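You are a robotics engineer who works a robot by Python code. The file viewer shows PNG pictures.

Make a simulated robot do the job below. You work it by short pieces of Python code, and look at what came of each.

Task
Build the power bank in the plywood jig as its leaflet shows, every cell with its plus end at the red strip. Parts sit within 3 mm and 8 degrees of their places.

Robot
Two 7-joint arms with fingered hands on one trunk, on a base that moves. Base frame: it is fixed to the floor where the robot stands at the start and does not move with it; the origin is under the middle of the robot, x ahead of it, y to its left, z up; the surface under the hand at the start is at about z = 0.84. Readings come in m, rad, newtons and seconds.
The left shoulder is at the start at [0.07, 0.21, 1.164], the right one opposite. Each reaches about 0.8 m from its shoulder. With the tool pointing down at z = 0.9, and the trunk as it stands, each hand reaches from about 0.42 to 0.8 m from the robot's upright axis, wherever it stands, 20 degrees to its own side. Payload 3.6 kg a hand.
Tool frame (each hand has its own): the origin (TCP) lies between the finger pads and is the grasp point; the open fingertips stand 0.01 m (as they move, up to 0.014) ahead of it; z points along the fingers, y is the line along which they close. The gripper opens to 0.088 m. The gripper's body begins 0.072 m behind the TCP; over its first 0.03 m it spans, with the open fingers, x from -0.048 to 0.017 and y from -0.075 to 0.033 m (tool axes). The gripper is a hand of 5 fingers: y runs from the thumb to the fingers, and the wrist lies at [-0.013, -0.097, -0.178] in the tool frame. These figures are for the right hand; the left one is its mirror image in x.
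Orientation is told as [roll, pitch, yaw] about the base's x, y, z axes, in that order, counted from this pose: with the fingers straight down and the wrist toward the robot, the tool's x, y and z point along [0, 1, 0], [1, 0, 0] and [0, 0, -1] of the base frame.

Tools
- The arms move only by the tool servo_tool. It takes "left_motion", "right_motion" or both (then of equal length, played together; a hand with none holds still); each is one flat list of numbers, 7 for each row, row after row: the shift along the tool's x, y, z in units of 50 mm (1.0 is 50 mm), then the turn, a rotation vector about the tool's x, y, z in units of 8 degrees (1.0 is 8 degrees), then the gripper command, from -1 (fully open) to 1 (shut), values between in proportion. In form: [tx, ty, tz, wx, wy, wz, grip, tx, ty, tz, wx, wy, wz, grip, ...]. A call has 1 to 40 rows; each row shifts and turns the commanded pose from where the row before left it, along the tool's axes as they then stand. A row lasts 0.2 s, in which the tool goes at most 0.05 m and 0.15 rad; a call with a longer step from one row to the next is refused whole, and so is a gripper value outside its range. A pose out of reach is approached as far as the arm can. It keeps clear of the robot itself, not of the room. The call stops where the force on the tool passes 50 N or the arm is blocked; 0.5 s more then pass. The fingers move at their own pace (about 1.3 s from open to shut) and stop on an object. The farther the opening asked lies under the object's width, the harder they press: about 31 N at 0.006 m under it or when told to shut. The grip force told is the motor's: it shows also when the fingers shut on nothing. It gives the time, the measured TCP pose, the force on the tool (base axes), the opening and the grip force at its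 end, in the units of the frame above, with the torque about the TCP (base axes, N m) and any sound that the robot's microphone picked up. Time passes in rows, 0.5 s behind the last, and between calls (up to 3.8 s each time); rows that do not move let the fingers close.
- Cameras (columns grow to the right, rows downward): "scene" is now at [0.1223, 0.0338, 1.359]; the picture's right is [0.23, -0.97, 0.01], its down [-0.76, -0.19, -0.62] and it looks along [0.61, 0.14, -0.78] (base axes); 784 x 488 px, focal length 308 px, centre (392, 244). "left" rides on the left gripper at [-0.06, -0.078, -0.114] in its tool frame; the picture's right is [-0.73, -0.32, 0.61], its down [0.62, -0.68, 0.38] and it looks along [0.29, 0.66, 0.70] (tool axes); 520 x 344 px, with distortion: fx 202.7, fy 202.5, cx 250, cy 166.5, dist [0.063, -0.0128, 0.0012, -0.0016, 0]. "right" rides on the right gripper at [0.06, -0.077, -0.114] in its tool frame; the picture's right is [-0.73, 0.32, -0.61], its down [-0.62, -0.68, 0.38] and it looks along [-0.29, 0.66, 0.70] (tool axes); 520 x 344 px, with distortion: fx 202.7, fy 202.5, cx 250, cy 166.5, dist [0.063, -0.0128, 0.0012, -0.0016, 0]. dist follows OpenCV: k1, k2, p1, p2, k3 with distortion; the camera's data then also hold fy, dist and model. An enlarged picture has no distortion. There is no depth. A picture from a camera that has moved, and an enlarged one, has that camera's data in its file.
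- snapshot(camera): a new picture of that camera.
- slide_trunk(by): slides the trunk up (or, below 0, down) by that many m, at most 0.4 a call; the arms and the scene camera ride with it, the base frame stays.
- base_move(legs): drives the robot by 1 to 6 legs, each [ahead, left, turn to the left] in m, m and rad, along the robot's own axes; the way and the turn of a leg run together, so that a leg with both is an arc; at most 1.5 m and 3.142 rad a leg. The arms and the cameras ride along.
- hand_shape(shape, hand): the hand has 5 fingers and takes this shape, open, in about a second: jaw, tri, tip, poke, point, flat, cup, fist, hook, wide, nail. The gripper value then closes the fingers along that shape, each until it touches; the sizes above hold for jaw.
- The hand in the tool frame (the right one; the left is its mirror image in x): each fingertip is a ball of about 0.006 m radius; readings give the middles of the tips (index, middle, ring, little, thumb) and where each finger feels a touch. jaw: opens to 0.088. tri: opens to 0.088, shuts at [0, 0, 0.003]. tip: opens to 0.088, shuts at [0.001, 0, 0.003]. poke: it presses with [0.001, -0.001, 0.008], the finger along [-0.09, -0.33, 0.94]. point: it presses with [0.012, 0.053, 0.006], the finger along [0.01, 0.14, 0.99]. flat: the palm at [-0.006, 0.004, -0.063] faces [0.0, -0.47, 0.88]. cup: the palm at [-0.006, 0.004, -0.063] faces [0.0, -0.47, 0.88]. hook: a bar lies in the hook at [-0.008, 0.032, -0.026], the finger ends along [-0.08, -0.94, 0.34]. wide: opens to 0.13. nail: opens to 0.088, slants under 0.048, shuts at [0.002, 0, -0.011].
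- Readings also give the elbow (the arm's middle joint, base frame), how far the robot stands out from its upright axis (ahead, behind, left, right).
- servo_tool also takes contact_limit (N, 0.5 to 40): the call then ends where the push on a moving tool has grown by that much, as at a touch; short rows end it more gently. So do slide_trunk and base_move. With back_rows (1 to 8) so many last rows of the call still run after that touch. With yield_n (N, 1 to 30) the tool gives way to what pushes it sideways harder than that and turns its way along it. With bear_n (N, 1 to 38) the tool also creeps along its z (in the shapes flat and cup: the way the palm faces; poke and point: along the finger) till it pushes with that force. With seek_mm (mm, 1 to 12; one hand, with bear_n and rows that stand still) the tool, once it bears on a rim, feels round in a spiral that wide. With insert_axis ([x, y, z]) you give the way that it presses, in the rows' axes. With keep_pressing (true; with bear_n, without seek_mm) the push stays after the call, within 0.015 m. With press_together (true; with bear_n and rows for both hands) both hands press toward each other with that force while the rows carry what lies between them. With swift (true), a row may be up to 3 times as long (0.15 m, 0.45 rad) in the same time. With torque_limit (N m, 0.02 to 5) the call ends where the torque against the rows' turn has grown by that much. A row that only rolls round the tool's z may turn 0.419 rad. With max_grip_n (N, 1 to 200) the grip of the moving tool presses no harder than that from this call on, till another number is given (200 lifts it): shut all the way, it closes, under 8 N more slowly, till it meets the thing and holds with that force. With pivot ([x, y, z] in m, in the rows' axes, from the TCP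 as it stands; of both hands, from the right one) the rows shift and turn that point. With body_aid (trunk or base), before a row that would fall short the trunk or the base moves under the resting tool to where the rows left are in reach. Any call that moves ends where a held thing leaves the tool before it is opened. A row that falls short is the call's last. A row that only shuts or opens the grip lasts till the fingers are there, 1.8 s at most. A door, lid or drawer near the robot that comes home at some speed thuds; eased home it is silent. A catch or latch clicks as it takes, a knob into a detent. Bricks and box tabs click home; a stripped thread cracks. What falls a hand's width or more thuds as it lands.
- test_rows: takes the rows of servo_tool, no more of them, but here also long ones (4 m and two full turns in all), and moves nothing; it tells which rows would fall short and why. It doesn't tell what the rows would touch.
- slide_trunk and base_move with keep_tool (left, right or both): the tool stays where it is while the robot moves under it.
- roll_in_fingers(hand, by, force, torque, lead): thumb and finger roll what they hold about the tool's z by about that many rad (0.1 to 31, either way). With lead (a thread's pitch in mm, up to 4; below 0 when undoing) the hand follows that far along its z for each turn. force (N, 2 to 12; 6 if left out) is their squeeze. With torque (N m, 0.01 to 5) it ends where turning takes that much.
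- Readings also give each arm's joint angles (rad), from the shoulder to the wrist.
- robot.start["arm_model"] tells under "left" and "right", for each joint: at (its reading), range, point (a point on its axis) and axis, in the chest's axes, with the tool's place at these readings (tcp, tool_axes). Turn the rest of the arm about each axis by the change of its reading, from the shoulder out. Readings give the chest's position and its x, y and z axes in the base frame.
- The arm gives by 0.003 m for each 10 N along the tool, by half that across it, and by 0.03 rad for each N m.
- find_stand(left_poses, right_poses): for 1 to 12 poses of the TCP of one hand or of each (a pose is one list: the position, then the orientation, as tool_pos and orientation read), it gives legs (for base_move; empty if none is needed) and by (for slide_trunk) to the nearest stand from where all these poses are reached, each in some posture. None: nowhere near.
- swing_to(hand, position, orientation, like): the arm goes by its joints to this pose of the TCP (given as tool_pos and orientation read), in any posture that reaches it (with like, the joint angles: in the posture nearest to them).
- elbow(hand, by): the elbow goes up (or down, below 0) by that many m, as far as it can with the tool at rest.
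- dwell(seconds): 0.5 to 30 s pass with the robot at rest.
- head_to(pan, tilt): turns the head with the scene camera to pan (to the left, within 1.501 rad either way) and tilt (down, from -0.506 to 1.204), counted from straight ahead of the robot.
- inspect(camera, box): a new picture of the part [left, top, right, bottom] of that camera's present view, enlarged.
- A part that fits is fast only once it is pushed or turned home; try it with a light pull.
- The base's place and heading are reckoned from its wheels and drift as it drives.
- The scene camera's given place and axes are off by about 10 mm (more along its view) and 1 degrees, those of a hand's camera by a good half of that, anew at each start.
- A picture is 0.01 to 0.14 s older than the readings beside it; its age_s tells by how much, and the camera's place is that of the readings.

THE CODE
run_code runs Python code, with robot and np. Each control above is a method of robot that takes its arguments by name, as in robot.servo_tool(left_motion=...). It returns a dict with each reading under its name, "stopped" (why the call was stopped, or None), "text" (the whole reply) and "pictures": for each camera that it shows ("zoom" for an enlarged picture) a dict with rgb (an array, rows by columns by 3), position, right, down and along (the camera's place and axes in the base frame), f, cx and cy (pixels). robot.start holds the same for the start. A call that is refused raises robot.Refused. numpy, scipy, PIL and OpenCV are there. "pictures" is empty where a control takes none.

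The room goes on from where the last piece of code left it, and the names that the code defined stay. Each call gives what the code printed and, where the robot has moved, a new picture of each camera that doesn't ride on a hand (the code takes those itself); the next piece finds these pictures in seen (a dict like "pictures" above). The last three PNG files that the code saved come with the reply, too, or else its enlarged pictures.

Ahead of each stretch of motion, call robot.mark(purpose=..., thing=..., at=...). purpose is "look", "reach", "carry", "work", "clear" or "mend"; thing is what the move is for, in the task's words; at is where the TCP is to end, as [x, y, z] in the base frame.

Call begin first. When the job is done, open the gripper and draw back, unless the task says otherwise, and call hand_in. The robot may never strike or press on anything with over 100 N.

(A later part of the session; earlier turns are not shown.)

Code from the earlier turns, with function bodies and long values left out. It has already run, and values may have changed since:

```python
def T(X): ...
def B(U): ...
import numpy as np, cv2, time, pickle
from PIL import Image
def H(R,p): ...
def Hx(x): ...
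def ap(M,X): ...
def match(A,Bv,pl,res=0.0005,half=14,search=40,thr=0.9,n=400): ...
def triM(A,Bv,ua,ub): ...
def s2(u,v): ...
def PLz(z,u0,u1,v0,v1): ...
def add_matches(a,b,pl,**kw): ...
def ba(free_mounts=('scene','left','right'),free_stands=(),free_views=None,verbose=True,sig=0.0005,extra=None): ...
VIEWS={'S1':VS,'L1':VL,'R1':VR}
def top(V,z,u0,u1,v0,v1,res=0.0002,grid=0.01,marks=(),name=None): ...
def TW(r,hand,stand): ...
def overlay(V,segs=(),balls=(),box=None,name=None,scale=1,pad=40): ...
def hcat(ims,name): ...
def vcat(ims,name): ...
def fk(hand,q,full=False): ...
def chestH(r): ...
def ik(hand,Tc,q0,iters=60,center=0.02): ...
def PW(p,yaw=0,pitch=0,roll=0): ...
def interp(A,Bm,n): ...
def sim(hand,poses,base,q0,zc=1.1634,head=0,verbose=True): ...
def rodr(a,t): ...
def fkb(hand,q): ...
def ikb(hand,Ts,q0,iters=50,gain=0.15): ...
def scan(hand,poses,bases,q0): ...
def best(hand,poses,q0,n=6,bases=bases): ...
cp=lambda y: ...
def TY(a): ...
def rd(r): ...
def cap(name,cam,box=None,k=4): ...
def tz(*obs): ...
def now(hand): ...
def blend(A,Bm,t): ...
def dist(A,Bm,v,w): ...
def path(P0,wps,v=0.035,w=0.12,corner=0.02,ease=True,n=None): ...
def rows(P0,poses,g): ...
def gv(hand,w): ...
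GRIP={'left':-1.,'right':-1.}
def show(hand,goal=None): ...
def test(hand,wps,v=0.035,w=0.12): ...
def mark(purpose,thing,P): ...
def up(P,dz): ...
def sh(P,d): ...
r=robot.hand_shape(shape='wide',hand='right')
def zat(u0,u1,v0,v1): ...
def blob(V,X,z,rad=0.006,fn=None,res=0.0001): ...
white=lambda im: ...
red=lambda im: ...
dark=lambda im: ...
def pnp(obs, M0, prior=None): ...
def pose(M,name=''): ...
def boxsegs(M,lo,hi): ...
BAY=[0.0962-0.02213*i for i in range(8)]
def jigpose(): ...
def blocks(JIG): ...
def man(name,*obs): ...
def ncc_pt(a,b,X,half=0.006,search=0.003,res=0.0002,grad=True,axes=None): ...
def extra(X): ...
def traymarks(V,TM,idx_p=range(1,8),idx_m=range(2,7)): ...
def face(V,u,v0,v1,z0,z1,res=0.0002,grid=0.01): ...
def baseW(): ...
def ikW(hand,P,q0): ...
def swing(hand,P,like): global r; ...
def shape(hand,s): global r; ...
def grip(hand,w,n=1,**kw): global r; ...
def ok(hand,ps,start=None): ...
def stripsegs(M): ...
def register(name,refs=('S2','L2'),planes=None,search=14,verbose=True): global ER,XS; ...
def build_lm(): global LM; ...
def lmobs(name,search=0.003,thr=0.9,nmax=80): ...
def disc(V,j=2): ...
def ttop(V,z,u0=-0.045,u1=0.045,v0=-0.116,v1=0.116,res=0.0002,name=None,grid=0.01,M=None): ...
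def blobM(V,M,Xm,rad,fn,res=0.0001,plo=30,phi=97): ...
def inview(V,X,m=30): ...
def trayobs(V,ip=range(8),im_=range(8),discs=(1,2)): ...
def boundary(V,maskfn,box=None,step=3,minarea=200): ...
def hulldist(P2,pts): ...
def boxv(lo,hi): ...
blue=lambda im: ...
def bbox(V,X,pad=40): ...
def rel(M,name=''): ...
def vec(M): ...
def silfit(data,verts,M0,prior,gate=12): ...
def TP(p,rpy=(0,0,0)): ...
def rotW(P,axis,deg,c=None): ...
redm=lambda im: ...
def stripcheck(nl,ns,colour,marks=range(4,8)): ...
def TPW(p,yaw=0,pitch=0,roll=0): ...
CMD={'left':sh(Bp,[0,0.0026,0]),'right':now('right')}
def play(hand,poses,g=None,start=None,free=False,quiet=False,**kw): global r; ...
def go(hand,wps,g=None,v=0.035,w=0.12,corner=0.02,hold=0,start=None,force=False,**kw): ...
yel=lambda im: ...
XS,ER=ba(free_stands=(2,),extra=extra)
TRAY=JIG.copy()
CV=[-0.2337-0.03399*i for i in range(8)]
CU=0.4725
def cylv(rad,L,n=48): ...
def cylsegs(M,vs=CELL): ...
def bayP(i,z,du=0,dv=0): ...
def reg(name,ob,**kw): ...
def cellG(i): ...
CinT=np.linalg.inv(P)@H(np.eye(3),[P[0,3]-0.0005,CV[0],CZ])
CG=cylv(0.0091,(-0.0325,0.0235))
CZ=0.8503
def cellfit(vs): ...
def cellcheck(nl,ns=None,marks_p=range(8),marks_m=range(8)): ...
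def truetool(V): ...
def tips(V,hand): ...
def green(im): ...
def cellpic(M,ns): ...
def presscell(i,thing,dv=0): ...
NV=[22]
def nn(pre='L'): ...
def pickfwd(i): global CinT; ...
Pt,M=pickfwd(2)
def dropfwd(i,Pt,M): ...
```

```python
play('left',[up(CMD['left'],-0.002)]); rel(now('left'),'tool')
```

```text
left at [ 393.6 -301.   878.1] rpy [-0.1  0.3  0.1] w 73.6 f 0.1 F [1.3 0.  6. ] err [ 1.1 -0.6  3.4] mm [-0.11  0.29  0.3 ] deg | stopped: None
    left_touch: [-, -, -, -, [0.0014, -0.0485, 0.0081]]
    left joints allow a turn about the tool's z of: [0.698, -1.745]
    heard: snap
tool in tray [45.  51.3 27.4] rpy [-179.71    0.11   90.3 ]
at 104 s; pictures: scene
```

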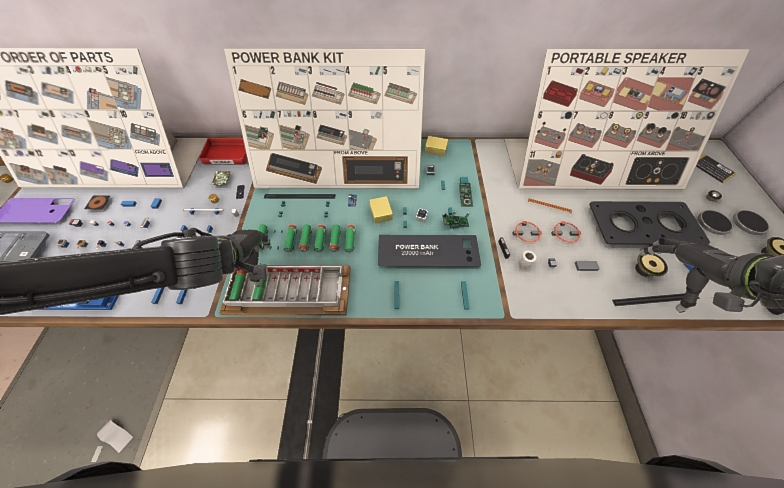

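```python
def presscell(i,thing,dv=0):
    yt=r['left_fingertips'][4][1]*1000
    A=TPW([-yt,BAY[i]*1000+dv,35]); Bp=TPW([-yt,BAY[i]*1000+dv,24.3])
    mark('work',thing,up(Bp,0.003))
    P=CMD['left']
    ps=path(P,[blend(up(P,0.004),A,0.2),A],v=0.022,corner=0.005,ease=False)+[blend(A,Bp,0.5),blend(A,Bp,0.85),Bp]
    play('left',ps); rel(now('left'),'tool')
Pt,M=pickfwd(3)
c=ap(np.linalg.inv(TRAY),M[:3,3])*1000
assert abs(c[0])<5 and abs(c[1]-BAY[3]*1000)<4
print(dropfwd(3,Pt,M))
```

```text
left at [ 474.4 -338.   857.5] rpy [-0.1 -0.   0.1] w 76.5 f 0.1 F [-0.6  0.5  0.3] err [ 2.3 -2.4  0.7] mm [-0.06 -0.    0.15] deg | stopped: None
    left joints allow a turn about the tool's z of: [0.698, -2.094]
left at [ 474.5 -337.8  857.3] rpy [-0.1 -0.   0.1] w 61.1 f 9.7 F [ 0.2  0.3 -0.5] | stopped: None
    left_touch: [[-0.0004, 0.0311, 0.0027], -, -, -, [0.0003, -0.0337, 0.0024]]
    left joints allow a turn about the tool's z of: [0.698, -2.094]
    tips [[0.0, 34.2, 3.0], [7.4, -3.1, -46.0], [21.2, -5.7, -51.3], [29.9, -6.4, -55.8], [0.1, -37.7, 3.2]]
left at [ 348.3 -321.9  888.4] rpy [-0.1 -0.   0.1] w 61.5 f 10.0 F [ 1.   0.3 -0.3] err [ 0.4  0.5 -0.3] mm [-0.06 -0.    0.3 ] deg | stopped: None
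    left_touch: [[-0.0007, 0.0302, 0.0032], -, -, -, [0.0, -0.034, 0.0023]]
    left joints allow a turn about the tool's z of: [0.873, -0.524]
reg L25 8 mrad med 0.29 max 0.47 dx [-0.9  0.3 -0.3 -0.1 -1.4  0.9]
tool in tray [-0.1 30.3 38.4] rpy [179.95   0.03  90.24]
silfit pts [121] rms px [0.91] sd [ 0.18  0.11  0.26  1.   10.17  4.41]
cell in tray [-1.1 31.2 32. ] rpy [0.01 1.19 0.67]
in tool [ 0.9 -1.   6.4] rpy [-179.96   -1.24   89.57]
cell in tool x,y 0.6644261139415741 -1.4544976235268343
left at [ 350.2 -325.1  881.9] rpy [-0.1 -0.  -0.3] w 61.5 f 10.4 F [-0.4  0.2  2.5] err [ 0.1 -2.   0.2] mm [-0.06  0.   -0.16] deg | stopped: None
    left_touch: [[0.0002, 0.0317, 0.0041], -, -, -, [0.0001, -0.0357, 0.0034]]
    left joints allow a turn about the tool's z of: [0.873, -0.524]
tool in tray [ 1.6 27.1 31.2] rpy [180.     0.06  89.84]
left at [ 349.6 -324.4  881.3] rpy [-0.1 -0.  -0.3] w 76.4 f 0.1 F [-0.4  0.3 -0.4] | stopped: None
    left_touch: [-, -, -, -, [0.0002, -0.0409, 0.0086]]
    left joints allow a turn about the tool's z of: [0.873, -0.524]
    tips [[0.0, 42.6, 3.1], [7.4, -3.1, -40.0], [21.2, -6.1, -48.8], [31.1, -6.7, -54.1], [0.1, -43.9, 3.2]]
left at [ 392.9 -324.   877.6] rpy [-0.1  0.5 -0.4] w 74.9 f 0.0 F [ 1.7 -0.9  7.4] err [ 0.4 -1.4  2.6] mm [-0.06  0.46 -0.21] deg | stopped: None
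    left_touch: [-, -, -, -, [0.002, -0.0493, 0.0079]]
    left joints allow a turn about the tool's z of: [0.698, -1.745]
    heard: snap
tool in tray [44.3 28.4 26.9] rpy [-179.54    0.06   89.79]
True
at 115 s; pictures: scene, a.png, b.png
```

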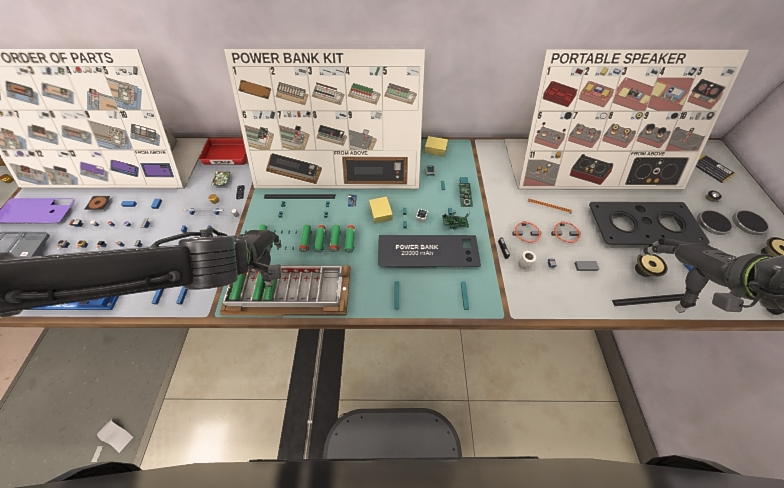

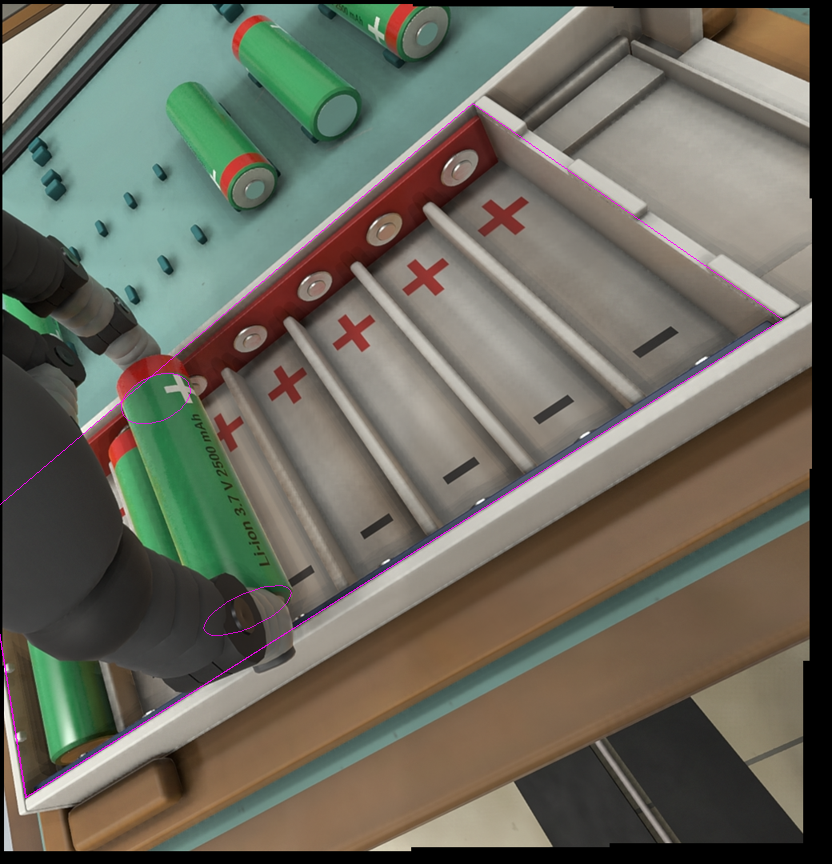

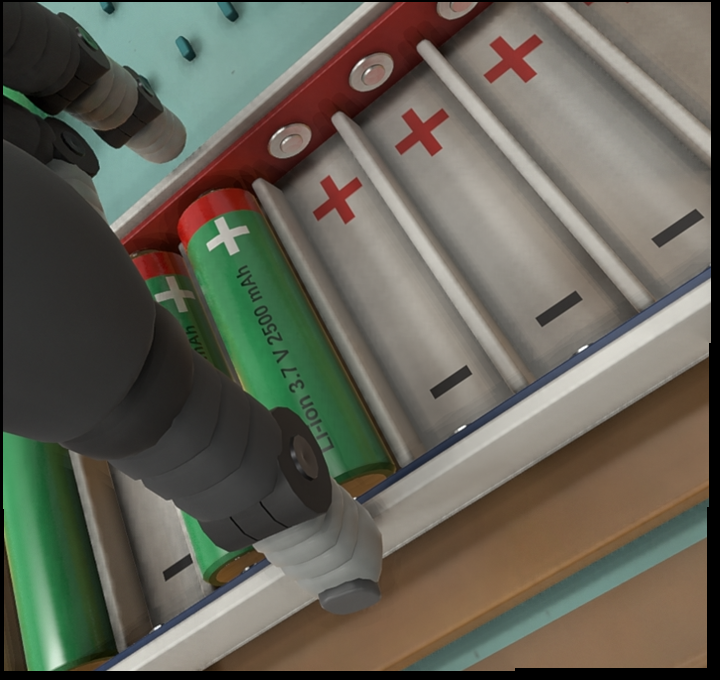

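```python
Pt,M=pickfwd(5)
c=ap(np.linalg.inv(TRAY),M[:3,3])*1000
assert abs(c[0])<5 and abs(c[1]-BAY[5]*1000)<4
print(dropfwd(5,Pt,M))
```

```text
left at [ 472.9 -403.4  856.2] rpy [-0.2 -0.  -0.4] w 75.9 f 0.0 F [ 0.4 -0.  -0.5] err [ 0.8  0.3 -0.6] mm [-0.17  0.   -0.37] deg | stopped: None
    left joints allow a turn about the tool's z of: [0.873, -2.094]
left at [ 472.7 -405.3  855.9] rpy [-0.2 -0.  -0.4] w 62.5 f 10.0 F [-0.5  0.7 -1.3] | stopped: None
    left_touch: [[0.0, 0.0316, 0.0034], -, -, -, [0.0002, -0.0335, 0.0025]]
    left joints allow a turn about the tool's z of: [0.873, -2.094]
    tips [[0.0, 34.8, 4.2], [8.0, -3.0, -43.4], [21.0, -5.5, -48.4], [29.7, -7.3, -53.9], [0.2, -38.5, 3.2]]
left at [ 346.3 -366.   887.7] rpy [-0.2 -0.  -0.4] w 61.1 f 9.6 F [-0.2 -0.6  0.4] err [-1.4  0.6 -1. ] mm [-0.17  0.   -0.21] deg | stopped: None
    left_touch: [[0.0, 0.0307, 0.0041], -, -, -, [-0.0005, -0.0347, 0.0033]]
    left joints allow a turn about the tool's z of: [1.047, -0.349]
reg L27 2 mrad med 1.57 max 3.01 dx [-1.5 -0.3  0.1  0.5 -1.3 -0.1]
tool in tray [ -0.5 -13.8  36. ] rpy [179.96   0.05  89.95]
silfit pts [170] rms px [1.37] sd [ 0.18  0.12  0.25  1.   10.04  4.64]
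cell in tray [ -0.8 -13.7  29.1] rpy [ 0.   -0.17 -0.43]
in tool [ 0.1 -0.3  6.8] rpy [-179.95    0.13   90.38]
cell in tool x,y 0.07705506647374682 -1.1287117509659597
left at [ 349.3 -368.6  883.5] rpy [-0.2 -0.  -0.4] w 61.1 f 10.1 F [-0.5  0.3 -0.6] err [-0.3 -1.8  1.8] mm [-0.17  0.   -0.21] deg | stopped: None
    left_touch: [[0.0003, 0.0318, 0.003], -, -, -, [-0.0002, -0.0345, 0.0034]]
    left joints allow a turn about the tool's z of: [1.047, -0.349]
tool in tray [  0.9 -16.3  32.8] rpy [180.     0.17  89.79]
left at [ 349.1 -368.1  883.4] rpy [-0.2 -0.  -0.4] w 72.7 f 0.2 F [-0.4 -0.1 -0.6] | stopped: None
    left joints allow a turn about the tool's z of: [1.047, -0.349]
    tips [[-0.4, 43.2, 2.7], [8.1, -2.5, -39.2], [20.8, -6.1, -46.5], [29.8, -7.0, -52.6], [-0.1, -43.1, 3.1]]
left at [ 390.4 -367.2  878.8] rpy [-0.2  0.1 -0.4] w 72.7 f 0.0 F [0.5 0.4 5.1] err [-1.2 -0.4  3.8] mm [-0.17  0.06 -0.21] deg | stopped: None
    left_touch: [-, -, -, -, [0.0, -0.0481, 0.0078]]
    left joints allow a turn about the tool's z of: [0.873, -1.571]
    heard: snap
tool in tray [ 41.9 -14.9  28.1] rpy [-179.94    0.17   89.79]
True
at 126 s; pictures: scene, a.png, b.png
```

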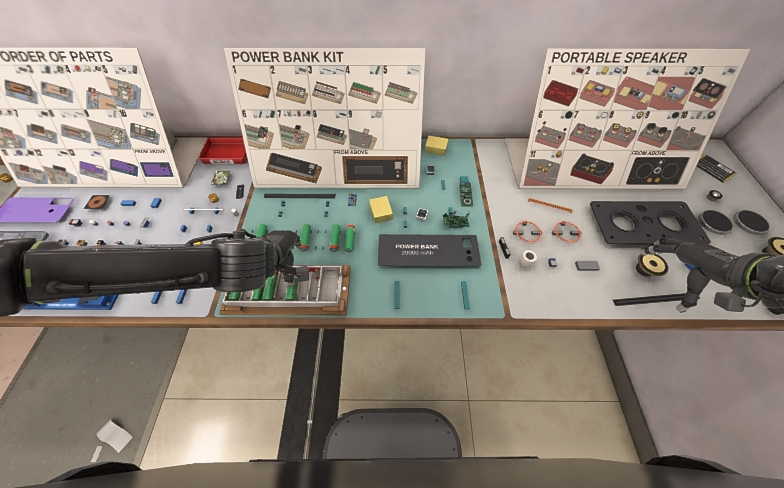

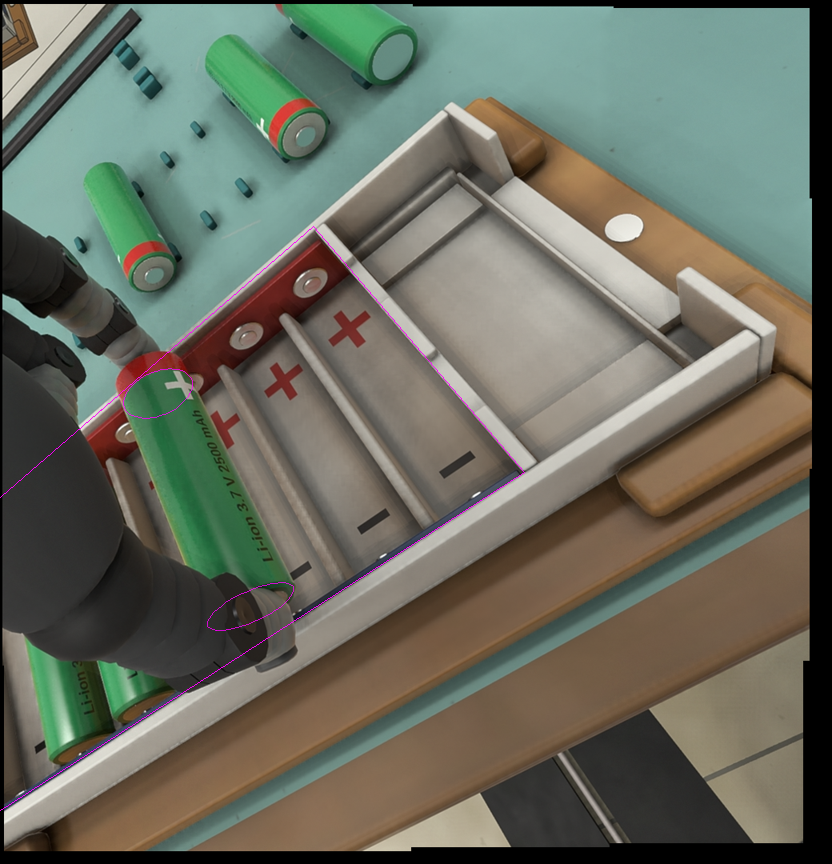

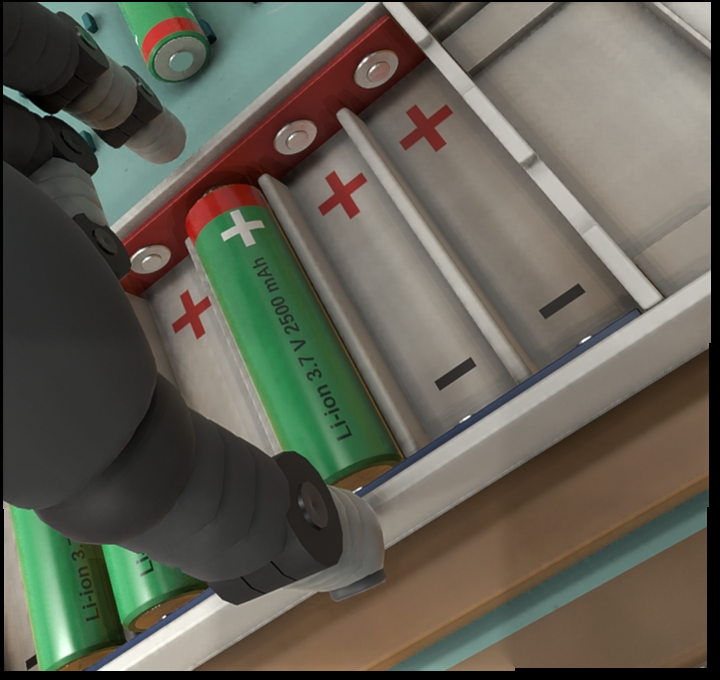

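```python
def trayobs(V,ip=range(8),im_=range(8),discs=(1,2)):
    ob=[]
    for idx,tu,fn,rad,dv in ((ip,0.0215,red,0.009,0.0002),(im_,-0.0228,lambda im:-im[...,2],0.0065,0)):
        for i in idx:
            Xm=np.array([tu,BAY[i]+dv,0.0023])
            if not inview(V,ap(TRAY,Xm)): continue
            uv=blobM(V,TRAY,Xm,rad,fn)
            if uv is not None: ob.append((ap(TRAY,Xm),uv))
    for j in discs:
        X=XS[('man','jig',j)]
        if inview(V,X):
            uv=blobM(V,np.eye(4),X,0.007,lambda im:im[...,2]-im[...,0],plo=20)
            if uv is not None: ob+=[(X,uv)]*2
    return ob
reg('L27',trayobs(VIEWS['L27'],(6,7),(6,7))); rel(truetool(VIEWS['L27']),'L27')
Pt,M=pickfwd(7)
```

```text
reg L27 6 mrad med 0.73 max 4.14 dx [-2.1 -0.5 -1.   1.5 -1.2  0.8]
L27 in tray [ -0.9 -13.9  37.2] rpy [179.94   0.04  89.87]
left at [ 471.6 -471.2  857.9] rpy [-0.   0.2  0.2] w 74.8 f 0.1 F [-0.7 -1.7  1. ] err [-0.5  0.4  1.1] mm [-0.    0.17  0.21] deg | stopped: None
    left joints allow a turn about the tool's z of: [0.873, -1.745]
left at [ 472.  -471.9  857.2] rpy [-0.   0.2  0.2] w 61.5 f 9.8 F [ 0.4  0.5 -0.4] | stopped: None
    left_touch: [[0.0003, 0.0322, 0.0037], -, -, -, [0.0008, -0.0335, 0.0037]]
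    left joints allow a turn about the tool's z of: [0.873, -1.745]
    tips [[-0.3, 35.0, 3.1], [7.5, -3.1, -46.0], [21.1, -6.0, -51.5], [29.9, -6.4, -56.4], [0.1, -36.5, 3.6]]
left at [ 347.1 -411.7  889.7] rpy [-0.1 -0.1 -0.4] w 62.6 f 9.9 F [ 0.5  0.4 -0.3] err [-0.6 -1.5  1. ] mm [-0.06 -0.11 -0.27] deg | stopped: None
    left_touch: [[-0.0008, 0.0322, 0.0035], -, -, -, [-0.0004, -0.0324, 0.0025]]
    left joints allow a turn about the tool's z of: [1.047, -0.175]
reg L29 4 mrad med 0.18 max 1.89 dx [-0.6  0.1  1.4 -0.9  0.6  1.3]
tool in tray [  0.  -58.5  40.5] rpy [-179.97   -0.04   89.82]
silfit pts [136] rms px [1.15] sd [0.18 0.11 0.27 1.   9.58 4.13]
cell in tray [ -0.1 -59.2  34. ] rpy [0.01 2.24 0.59]
in tool [-0.7 -0.1  6.5] rpy [179.97  -2.21  89.23]
at 132 s; pictures: scene, a.png
```

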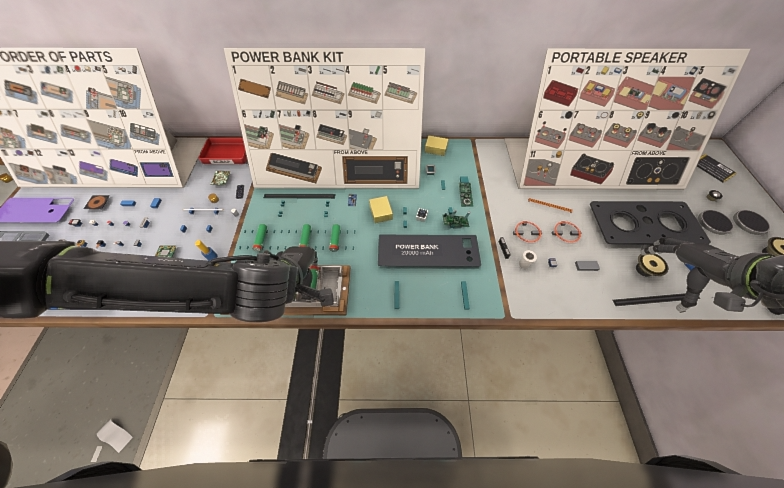

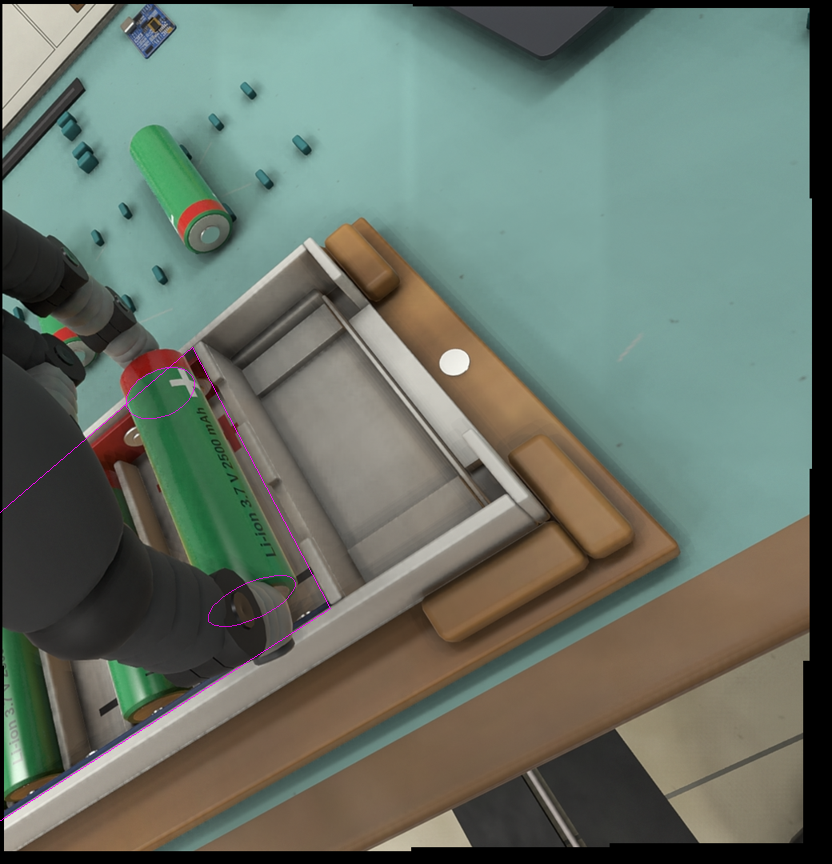

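```python
print(dropfwd(7,sh(Pt,[0,-0.0005,-0.0007]),sh(M,[0,-0.0005,-0.0007])))
```

```text
cell in tool x,y -0.5041236476931887 -0.09973224499601994
left at [ 347.3 -409.   882.4] rpy [-0.   0.1  0.1] w 62.6 f 10.2 F [-0.8  0.1  1.7] err [-1.2  0.6  0.7] mm [-0.    0.11  0.3 ] deg | stopped: None
    left_touch: [[-0.001, 0.0337, 0.0048], -, -, -, [0.0002, -0.0332, 0.0039]]
    left joints allow a turn about the tool's z of: [1.047, -0.175]
tool in tray [ -1.1 -56.8  31.7] rpy [-179.89    0.     90.3 ]
left at [ 347.6 -408.9  882.3] rpy [-0.   0.1  0.1] w 71.8 f 0.0 F [-0.2  0.3  0.3] | stopped: None
    left joints allow a turn about the tool's z of: [1.047, -0.175]
    tips [[-0.4, 42.1, 3.1], [8.3, -2.0, -48.3], [22.0, -4.1, -54.5], [31.1, -4.8, -58.7], [0.6, -40.9, 3.0]]
left at [ 388.9 -412.2  877.8] rpy [-0.1  0.6  0.2] w 73.7 f 0.1 F [1.8 0.4 8.7] err [-0.4 -1.1  2.8] mm [-0.06  0.63  0.36] deg | stopped: None
    left_touch: [-, -, -, -, [0.0001, -0.0481, 0.0084]]
    left joints allow a turn about the tool's z of: [1.047, -1.396]
    heard: snap
tool in tray [ 40.5 -59.9  27.1] rpy [-179.37    0.06   90.36]
True
at 136 s; pictures: scene, b.png
```

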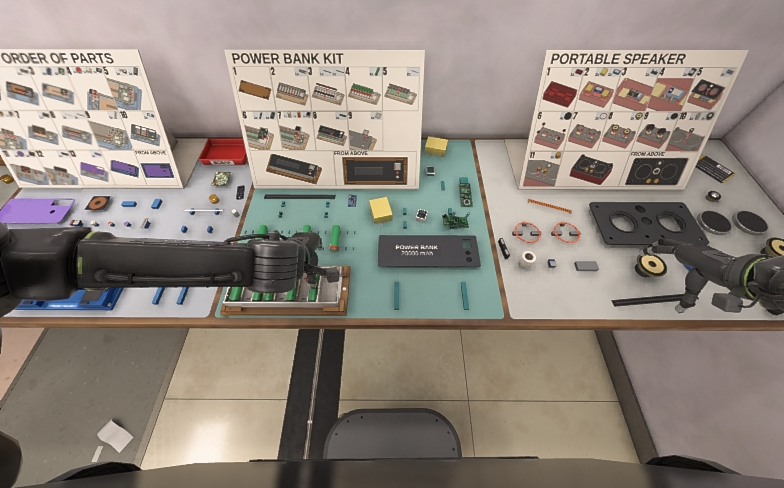

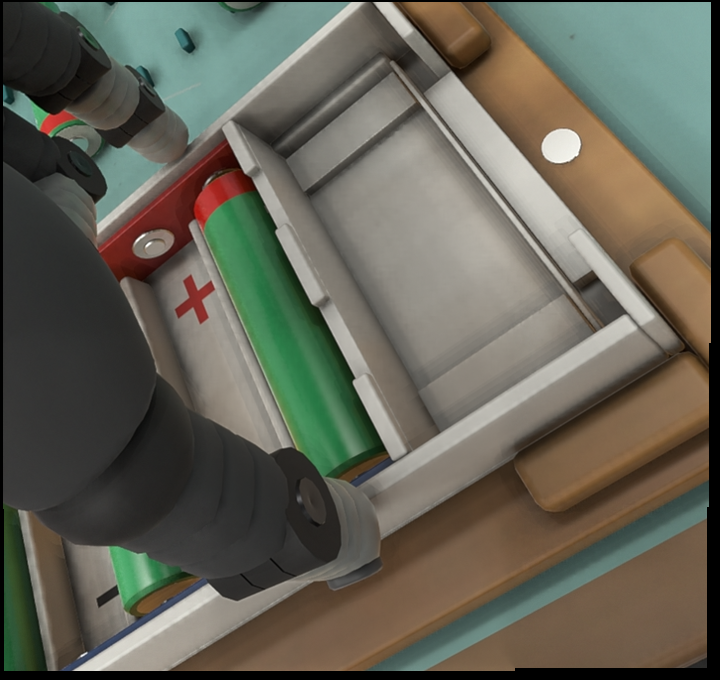

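```python
def testpath(hand,wps,v=0.05,w=0.15):
    ps=path(CMD[hand],wps,v,w,corner=0.01,ease=False)
    if len(ps)>40: ps=path(CMD[hand],wps,v,w,corner=0.01,ease=False,n=40)
    t=robot.test_rows(**{hand+'_motion':rows(CMD[hand],ps,GRIP[hand])}); print(len(ps),t['text'].split('\n')[0][:260]); return 'every row' in t['text']
P=CMD['left']
for i in (6,4,1):
    print('cell',i+1)
    G=PW([CU,CV[i],CZ+0.002],90); Q=TPW([0,BAY[i]*1000,29],-90)
    testpath('left',[up(P,0.02),up(G,0.03),G,up(G,0.05),blend(up(G,0.05),up(Q,0.025),0.0)@Hx(np.array([0,0,0,0,0,1.0])),H(PW([0,0,0],0)[:3,:3],(G[:3,3]+Q[:3,3])/2+[0,0,0.04]),up(Q,0.025),Q])
    for lean in (0,-20,20):
        G=PW([CU,CV[i],CZ+0.006],0); Q=TPW([0,BAY[i]*1000,31],-180)@TY(lean)
        print('  lean',lean,Q[:3,2],end=' ')
        testpath('left',[up(P,0.02),up(G,0.03),G,up(G,0.05),H(PW([0,0,0],-90)[:3,:3],(G[:3,3]+Q[:3,3])/2+[0,0,0.04]),up(Q,0.025),Q])
```

```text
cell 7
34 every row is in reach
  lean 0 [ 0.  0. -1.] 25 every row is in reach
  lean -20 [ 0.0009  0.342  -0.9397] 25 every row is in reach
  lean 20 [-0.0009 -0.342  -0.9397] 25 every row is in reach
cell 5
34 every row is in reach
  lean 0 [ 0.  0. -1.] 25 every row is in reach
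  lean -20 [ 0.0009  0.342  -0.9397] 25 every row is in reach
  lean 20 [-0.0009 -0.342  -0.9397] 25 every row is in reach
cell 2
34 every row is in reach
  lean 0 [ 0.  0. -1.] 27 every row is in reach
  lean -20 [ 0.0009  0.342  -0.9397] 27 every row is in reach
  lean 20 [-0.0009 -0.342  -0.9397] 27 every row is in reach
at 136 s; pictures: scene
```

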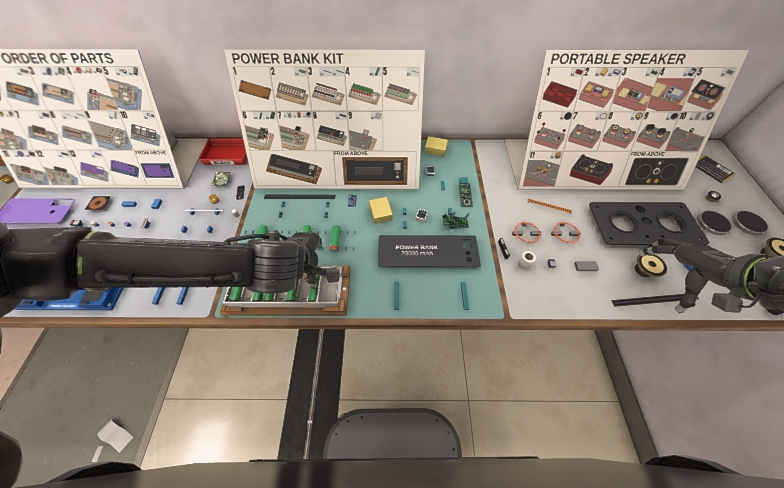

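```python
def pickrev(i,first=False):
    G=PW([CU-0.0002,CV[i],CZ+0.0065],0); thing='cell %d'%(i+1)
    mark('reach',thing,G); P=CMD['left']
    if first: wps=[up(P,0.014),up(G,0.036),G]
    else: wps=[up(P,0.02),H(PW([0,0,0],-90)[:3,:3],(G[:3,3]+P[:3,3])/2+[0,0,0.05]),up(G,0.04),G]
    go('left',wps,g=gv('left',0.076),v=0.024,w=0.135,corner=0.012,free=True)
    grip('left',None,max_grip_n=12)
    assert 0.058<r['left_width']<0.068
    Q=TPW([0.,BAY[i]*1000,39],-180)
    mark('carry',thing,up(Q,-0.007))
    C=CMD['left']
    go('left',[up(C,0.04),H(PW([0,0,0],-90)[:3,:3],(G[:3,3]+Q[:3,3])/2+[0,0,0.04]),up(Q,0.014),Q],v=0.024,w=0.135,corner=0.015,free=True)
    print(r['left_joint angles'],T(r['left_elbow']))
    assert not r['stopped']
    n=nn(); V=cap(n,'left',[160,60,460,330],4); return n
b=baseW(); q=np.array(r['left_joint angles']); G=PW([CU,CV[6],CZ+0.045],0); Q=TPW([0,BAY[6]*1000,50],-180); Mid=H(PW([0,0,0],-90)[:3,:3],(G[:3,3]+Q[:3,3])/2)
for X in [G]+interp(G,Mid,5)+interp(Mid,Q,5):
    qq,m,el=ikb('left',(np.linalg.inv(b)@X)[None],q,iters=30,gain=0.03); q=qq[0]; print(np.round(q,2),round(m[0],2),ap(b,el[0]))
n=pickrev(6,first=True)
Image.fromarray(VIEWS[n]['img']).save('a.png')
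```

```text
[ 1.3   0.73 -1.86  1.87  0.51 -1.06  1.54] 0.35 [ 0.2603 -0.1836  1.1918]
[ 1.35  0.82 -1.92  1.9   0.55 -0.8   1.26] 0.61 [ 0.2456 -0.1622  1.2058]
[ 1.45  0.86 -2.04  1.89  0.72 -0.53  0.9 ] 0.52 [ 0.2396 -0.1514  1.226 ]
[ 1.68  0.79 -2.36  1.83  1.14 -0.22  0.38] 0.2 [ 0.2556 -0.1644  1.27  ]
[ 1.87  0.61 -2.57  1.78  0.26  0.19  1.19] -0.36 [ 0.2818 -0.2064  1.3197]
[ 1.79  0.66 -2.57  1.68 -0.24  0.44  1.38] 0.0 [ 0.2768 -0.1933  1.2974]
[ 1.74  0.66 -2.49  1.61 -0.4   0.68  1.27] 0.08 [ 0.2791 -0.1949  1.2862]
[ 1.7   0.64 -2.41  1.55 -0.54  0.89  1.14] 0.15 [ 0.2841 -0.2014  1.2767]
[ 1.67  0.6  -2.36  1.53 -0.67  1.06  1.  ] 0.2 [ 0.2905 -0.2113  1.2709]
[ 1.66  0.56 -2.34  1.54 -0.79  1.19  0.85] 0.22 [ 0.2973 -0.223   1.2697]
[ 1.68  0.51 -2.35  1.6  -0.91  1.27  0.7 ] 0.15 [ 0.3038 -0.2359  1.2738]
left at [ 471.8 -438.4  857.6] rpy [-0.1  0.1  0.3] w 75.7 f 0.1 F [ 0.   0.1 -1.3] err [-0.5 -0.7  0.8] mm [-0.06  0.11  0.26] deg | stopped: None
    left joints allow a turn about the tool's z of: [0.873, -1.92]
left at [ 471.8 -438.3  857.5] rpy [-0.1  0.1  0.3] w 62.3 f 11.6 F [-0.6  0.3 -0.3] | stopped: None
    left_touch: [[0.0001, 0.0316, 0.0034], -, -, -, [0.0005, -0.0332, 0.0035]]
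    left joints allow a turn about the tool's z of: [0.873, -1.92]
    tips [[0.4, 36.0, 4.0], [7.7, -3.1, -46.5], [21.8, -6.4, -51.5], [30.4, -7.0, -56.8], [-0.3, -35.2, 2.9]]
left at [ 349.4 -388.9  888.9] rpy [  0.1   0.  179.5] w 62.0 f 11.8 F [-0.2 -0.7  0.5] err [ 1.  -0.1 -0.8] mm [-0.06  0.   -0.35] deg | stopped: None
    left_touch: [[-0.0006, 0.0324, 0.0038], -, -, -, [-0.0007, -0.0331, 0.0029]]
    left joints allow a turn about the tool's z of: [1.222, -1.745]
[1.567, 0.513, -2.232, 1.527, 2.142, -1.337, -2.402] [ 0.2911 -0.2215  1.2482]
at 146 s; pictures: scene, a.png
```

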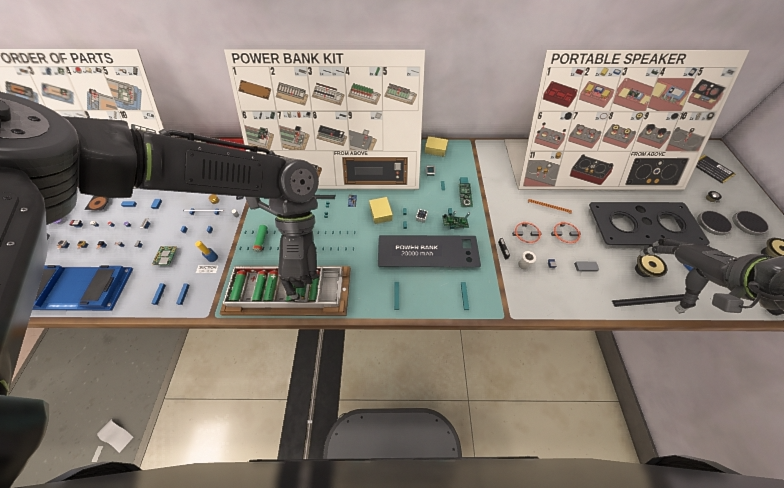

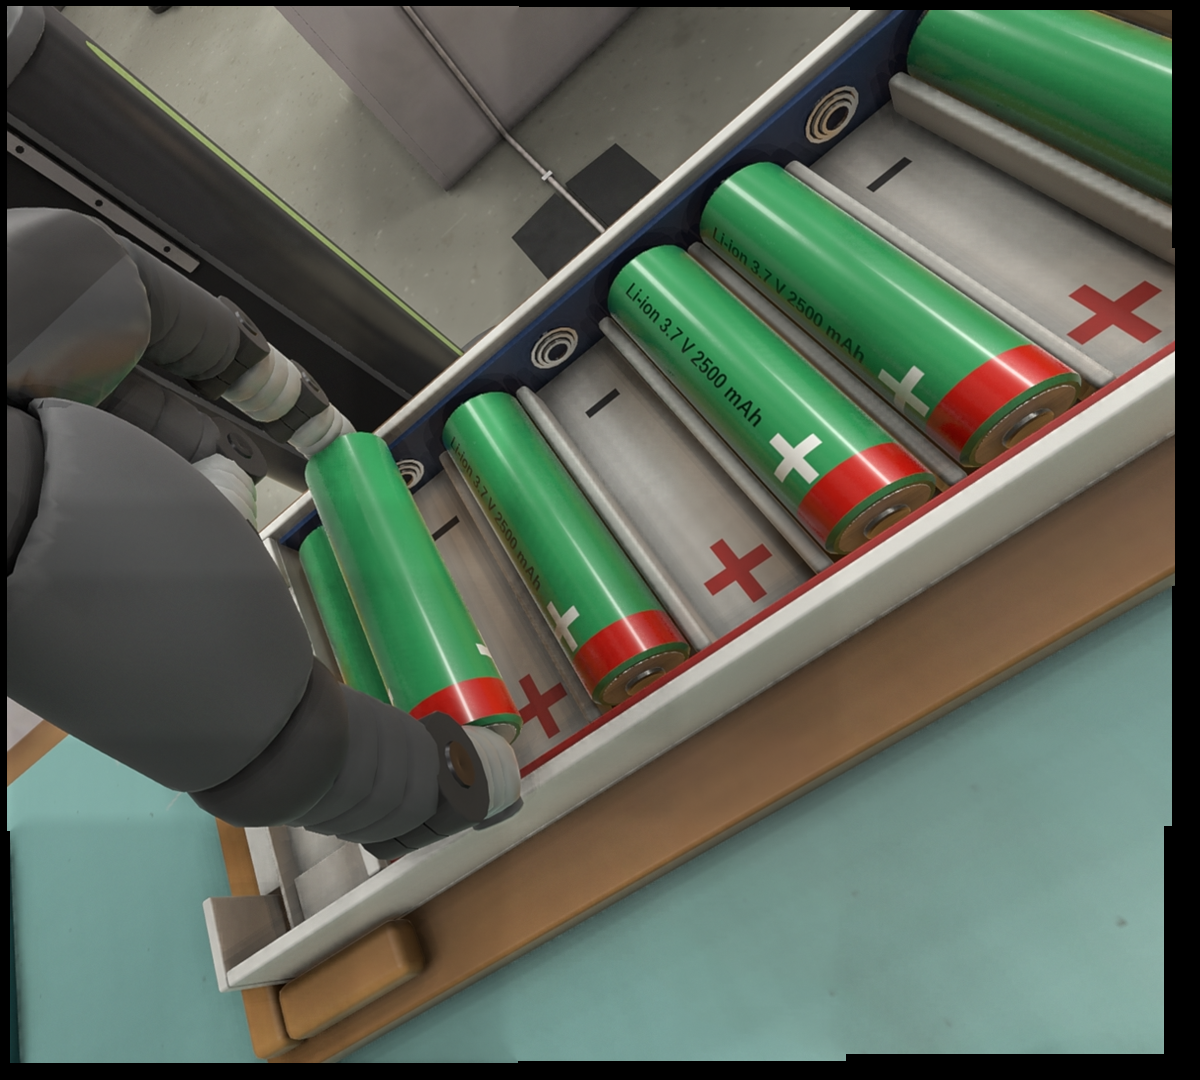

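```python
def droprev(i,n,marks):
    V=VIEWS[n]; reg(n,trayobs(V,marks,marks,(1,2))+lmobs(n)); Pt=truetool(V); rel(Pt,'tool')
    t=r['left_touch']; yt=(t[0][1]+t[4][1])/2
    M0=Pt@H(np.linalg.inv(Pt[:3,:3])@TRAY[:3,:3],[0,yt,0.0065])
    M=silfit([(V,boundary(V,green,bbox(V,ap(M0,CG))))],CG,M0,[.0015,.0015,.0003,.001,.02,.02],gate=6); rel(M,'cell'); Ci=np.linalg.inv(Pt)@M; pose(Ci,'in tool'); print('touch centre',yt)
    overlay(V,cylsegs(M,CG)+boxsegs(TRAY,[-0.0376,-0.0684,0.0223],[0.0376,0.1084,0.0224]),box=[0,0,1200,1080],scale=0.7,name='a.png')
    y=(yt+np.clip(Ci[1,3],yt-0.002,yt+0.002))/2*1000; x=np.clip(Ci[0,3]*1000*0.7,-1.5,1.5)
    CMD['left']=blend(Pt,CMD['left'],0.15)
    tv=BAY[i]*1000+x
    A=TPW([y,tv,37.3],-180); Bp=TPW([y,tv,31.3],-180)
    play('left',[A,blend(A,Bp,0.5),Bp],contact_limit=4)
    z=ap(np.linalg.inv(TRAY),now('left')[:3,3])[2]; rel(now('left'),'tool')
    if r['stopped'] and z>0.0333: raise RuntimeError('caught')
    grip('left',0.074)
    n2=nn(); V=cap(n2,'left',[200,130,380,300],4); Image.fromarray(V['img']).save('b.png')
    P=CMD['left']
    for k in (0,4):
        yt=r['left_fingertips'][k][1]*1000
        A=TPW([yt,BAY[i]*1000,35.5],-180); Bp=TPW([yt,BAY[i]*1000,24.6],-180)
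        ps=path(P,[blend(up(P,0.004),A,0.2),A],v=0.022,corner=0.005,ease=False)+[blend(A,Bp,0.5),blend(A,Bp,0.85),Bp]
        if ok('left',ps,P): break
    mark('work','cell %d'%(i+1),up(Bp,0.003))
    play('left',ps); rel(now('left'),'tool')
    return 'snap' in r['text']
print(droprev(6,n,(1,4)))
```

```text
reg L31 4 mrad med 0.96 max 2.76 dx [-0.9  0.5 -0.  -0.5 -0.9  0.8]
tool in tray [  1.  -38.7  38.5] rpy [180.    -0.11 -90.17]
silfit pts [135] rms px [1.24] sd [0.17 0.11 0.27 1.   8.95 4.14]
cell in tray [  2.3 -38.5  32. ] rpy [ 0.   -0.32 -0.74]
in tool [-0.2 -1.3  6.6] rpy [-179.89    0.32  -89.44]
touch centre -0.0003499999999999996
left at [ 346.9 -387.5  882.4] rpy [   0.    -0.1 -179.8] w 62.0 f 11.8 F [-0.2  0.5  2.4] err [-0.7  1.4  0.4] mm [-0.    0.11  0.34] deg | stopped: None
    left_touch: [[-0.0005, 0.0329, 0.0039], -, -, -, [0.0001, -0.0331, 0.0034]]
    left joints allow a turn about the tool's z of: [1.222, -1.745]
tool in tray [ -1.5 -35.3  31.7] rpy [179.89  -0.   -89.66]
left at [ 346.6 -387.5  880.6] rpy [   0.    -0.1 -179.9] w 75.9 f 0.0 F [-0.3  0.1  0.6] | stopped: None
    left_touch: [-, -, -, -, [-0.0002, -0.0406, 0.0082]]
    left joints allow a turn about the tool's z of: [1.222, -1.745]
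    tips [[0.1, 42.8, 4.6], [7.2, -4.3, -41.1], [20.5, -5.6, -49.4], [30.3, -6.9, -54.2], [0.7, -43.1, 2.9]]
left at [ 390.3 -386.8  878.5] rpy [   0.    -0.2 -179.8] w 74.1 f 0.1 F [0.7 0.3 4. ] err [-1.   2.2  3.2] mm [-0.    0.17  0.34] deg | stopped: None
    left_touch: [[0.0003, 0.0474, 0.0081], -, -, -, -]
    left joints allow a turn about the tool's z of: [0.873, -1.92]
    heard: snap
tool in tray [ 41.8 -34.4  27.8] rpy [179.83  -0.   -89.66]
True
at 150 s; pictures: scene, a.png, b.png
```

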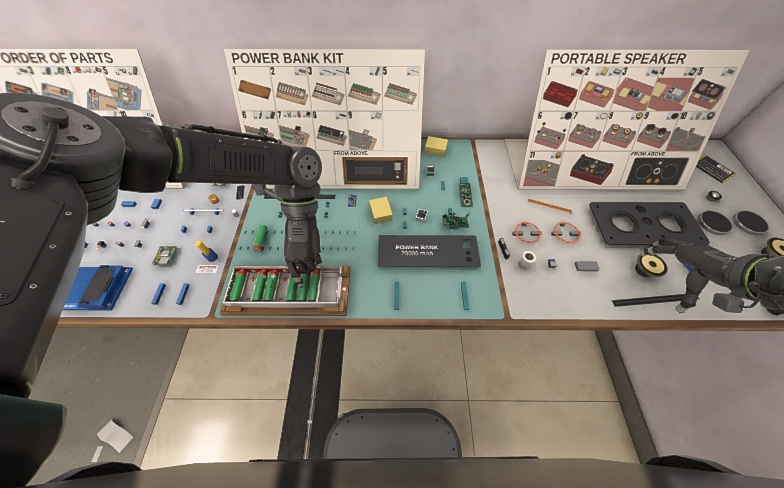

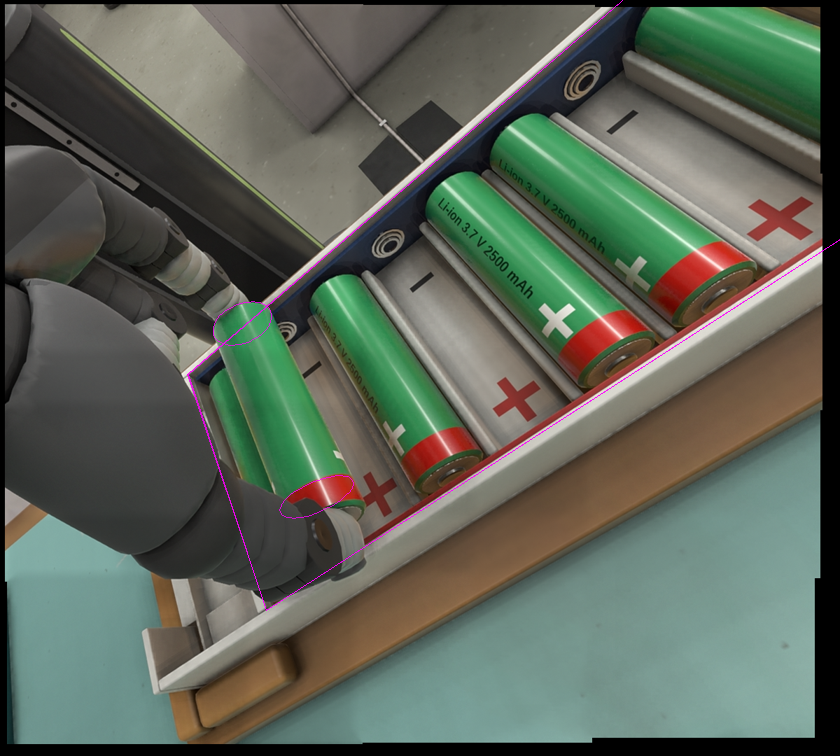

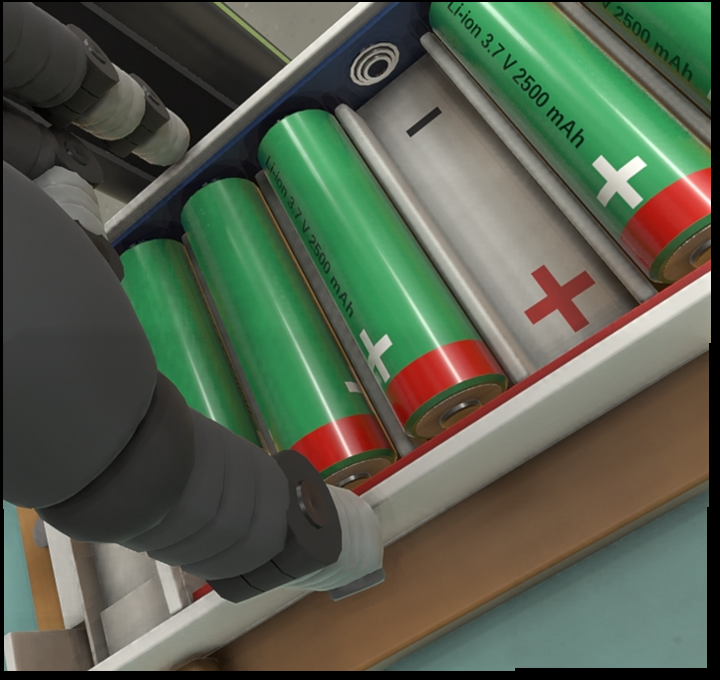

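```python
P=CMD['left']
for lean in (0,15,25):
    G=PW([CU,CV[4],CZ+0.0065],-180)@TY(lean); Q=TPW([0,BAY[4]*1000,32],0); print(lean,G[:3,2],end=' ')
    testpath('left',[up(P,0.014),up(G,0.036),G,up(G,0.04),H(PW([0,0,0],-90)[:3,:3],(G[:3,3]+Q[:3,3])/2+[0,0,0.04]),up(Q,0.02),Q],v=0.024,w=0.135)
print(r['left_joint angles'])
```

```text
0 [ 0.  0. -1.] 30 left hand would fall short: row 3, 4 (row 3: joint 3, 6 at its end (1 is at the shoulder); short by 0.014 m and 0.0 rad; another posture of the arm reaches the last pose; with body_aid the robot looks for a place from which the rows are in reach)
15 [ 0.     -0.2588 -0.9659] 31 left hand would fall short: row 3, 4 (row 3: joint 3, 6 at its end (1 is at the shoulder); short by 0.007 m and 0.017 rad; another posture of the arm reaches the last pose; with body_aid the robot looks for a place from which the rows are in reach)
25 [ 0.     -0.4226 -0.9063] 31 left hand would fall short: row 3, 4 (row 3: joint 6, 7 at its end (1 is at the shoulder); short by 0.012 m and 0.052 rad; another posture of the arm reaches the last pose; with body_aid the robot looks for a place from which the rows are in reach)
[1.522, 0.415, -2.241, 1.276, 2.21, -1.401, -2.532]
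at 150 s; pictures: scene
```

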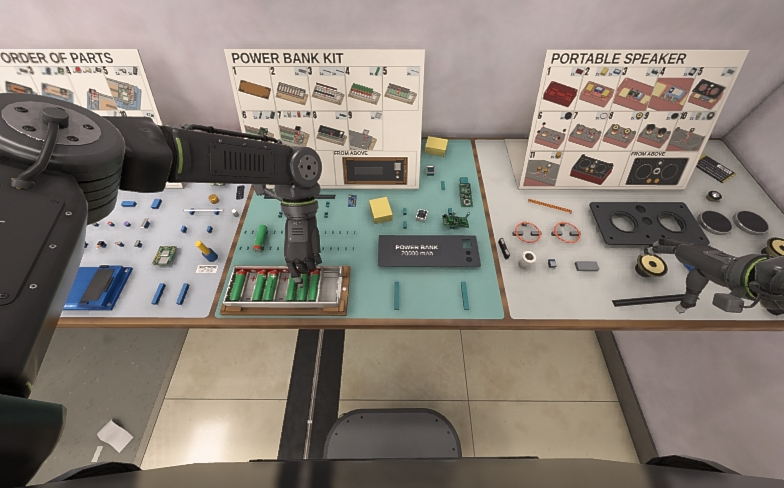

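```python
CMD['left']=sh(CMD['left'],[-0.0003,0.0012,0.0004])
n=pickrev(4)
print(droprev(4,n,(1,)))
```

```text
left at [ 469.9 -368.1  855.3] rpy [0.2 0.2 0.4] w 78.3 f 0.1 F [ 0.4 -0.  -0.4] err [-2.4  1.6 -1.5] mm [0.23 0.17 0.38] deg | stopped: None
    left joints allow a turn about the tool's z of: [0.698, -2.094]
left at [ 469.8 -368.   855. ] rpy [0.2 0.2 0.4] w 62.2 f 12.5 F [0.3 0.6 0.3] | stopped: None
    left_touch: [[-0.0003, 0.033, 0.0039], -, -, -, [-0.0004, -0.0326, 0.0027]]
    left joints allow a turn about the tool's z of: [0.698, -2.094]
    tips [[0.7, 36.9, 3.9], [7.0, -2.9, -45.4], [21.5, -5.4, -51.2], [30.2, -7.2, -55.9], [-0.2, -35.8, 3.4]]
left at [ 348.  -343.7  889.3] rpy [  0.    0.2 179.8] w 63.0 f 12.2 F [-0.2 -0.  -0.6] err [-0.5  0.8 -0.4] mm [-0.   -0.23 -0.07] deg | stopped: None
    left_touch: [[-0.0001, 0.0342, 0.0045], -, -, -, [0.0014, -0.0305, 0.0031]]
    left joints allow a turn about the tool's z of: [1.047, -1.92]
[1.552, 0.632, -2.21, 1.538, 2.072, -1.382, -2.457] [ 0.2731 -0.1929  1.2456]
reg L33 2 mrad med 1.26 max 2.45 dx [-1.   1.2  0.2 -1.1 -1.1  0.4]
tool in tray [ 0.4  6.3 38.1] rpy [-179.85   -0.07  -90.07]
silfit pts [134] rms px [0.95] sd [ 0.39  0.12  0.27  1.03 13.79  6.73]
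cell in tray [-1.7  7.  31.5] rpy [ 0.   -0.24 -1.8 ]
in tool [-0.7  2.2  6.5] rpy [-179.93    0.09  -88.27]
touch centre 0.001850000000000001
left at [ 349.9 -343.9  883.4] rpy [  0.    0.2 180. ] w 62.9 f 12.2 F [-1.   0.8  2.4] err [-0.7  1.2  1.4] mm [-0.   -0.23  0.11] deg | stopped: None
    left_touch: [[0.0003, 0.0336, 0.0046], -, -, -, [0.0006, -0.0313, 0.0031]]
    left joints allow a turn about the tool's z of: [1.047, -1.92]
tool in tray [ 1.3  8.4 32.7] rpy [-179.77   -0.    -89.89]
left at [ 350.3 -343.5  882.1] rpy [  0.    0.2 180. ] w 74.0 f 0.1 F [ 0.  -0.9  0.1] | stopped: None
    left joints allow a turn about the tool's z of: [1.047, -1.92]
    tips [[0.0, 42.0, 2.6], [6.6, -3.8, -39.3], [20.9, -5.6, -47.1], [29.7, -6.9, -52.1], [1.3, -44.0, 3.5]]
left at [ 390.9 -342.6  877.4] rpy [  0.1  -0.2 179.8] w 74.0 f 0.2 F [1.5 0.9 5.3] err [0.4 2.1 2.1] mm [-0.11  0.23 -0.06] deg | stopped: None
    left_touch: [[-0.0002, 0.0458, 0.0078], -, -, -, -]
    left joints allow a turn about the tool's z of: [0.698, -1.92]
    heard: snap
tool in tray [42.4  9.7 26.7] rpy [179.77  -0.11 -90.06]
True
at 168 s; pictures: scene, a.png, b.png
```

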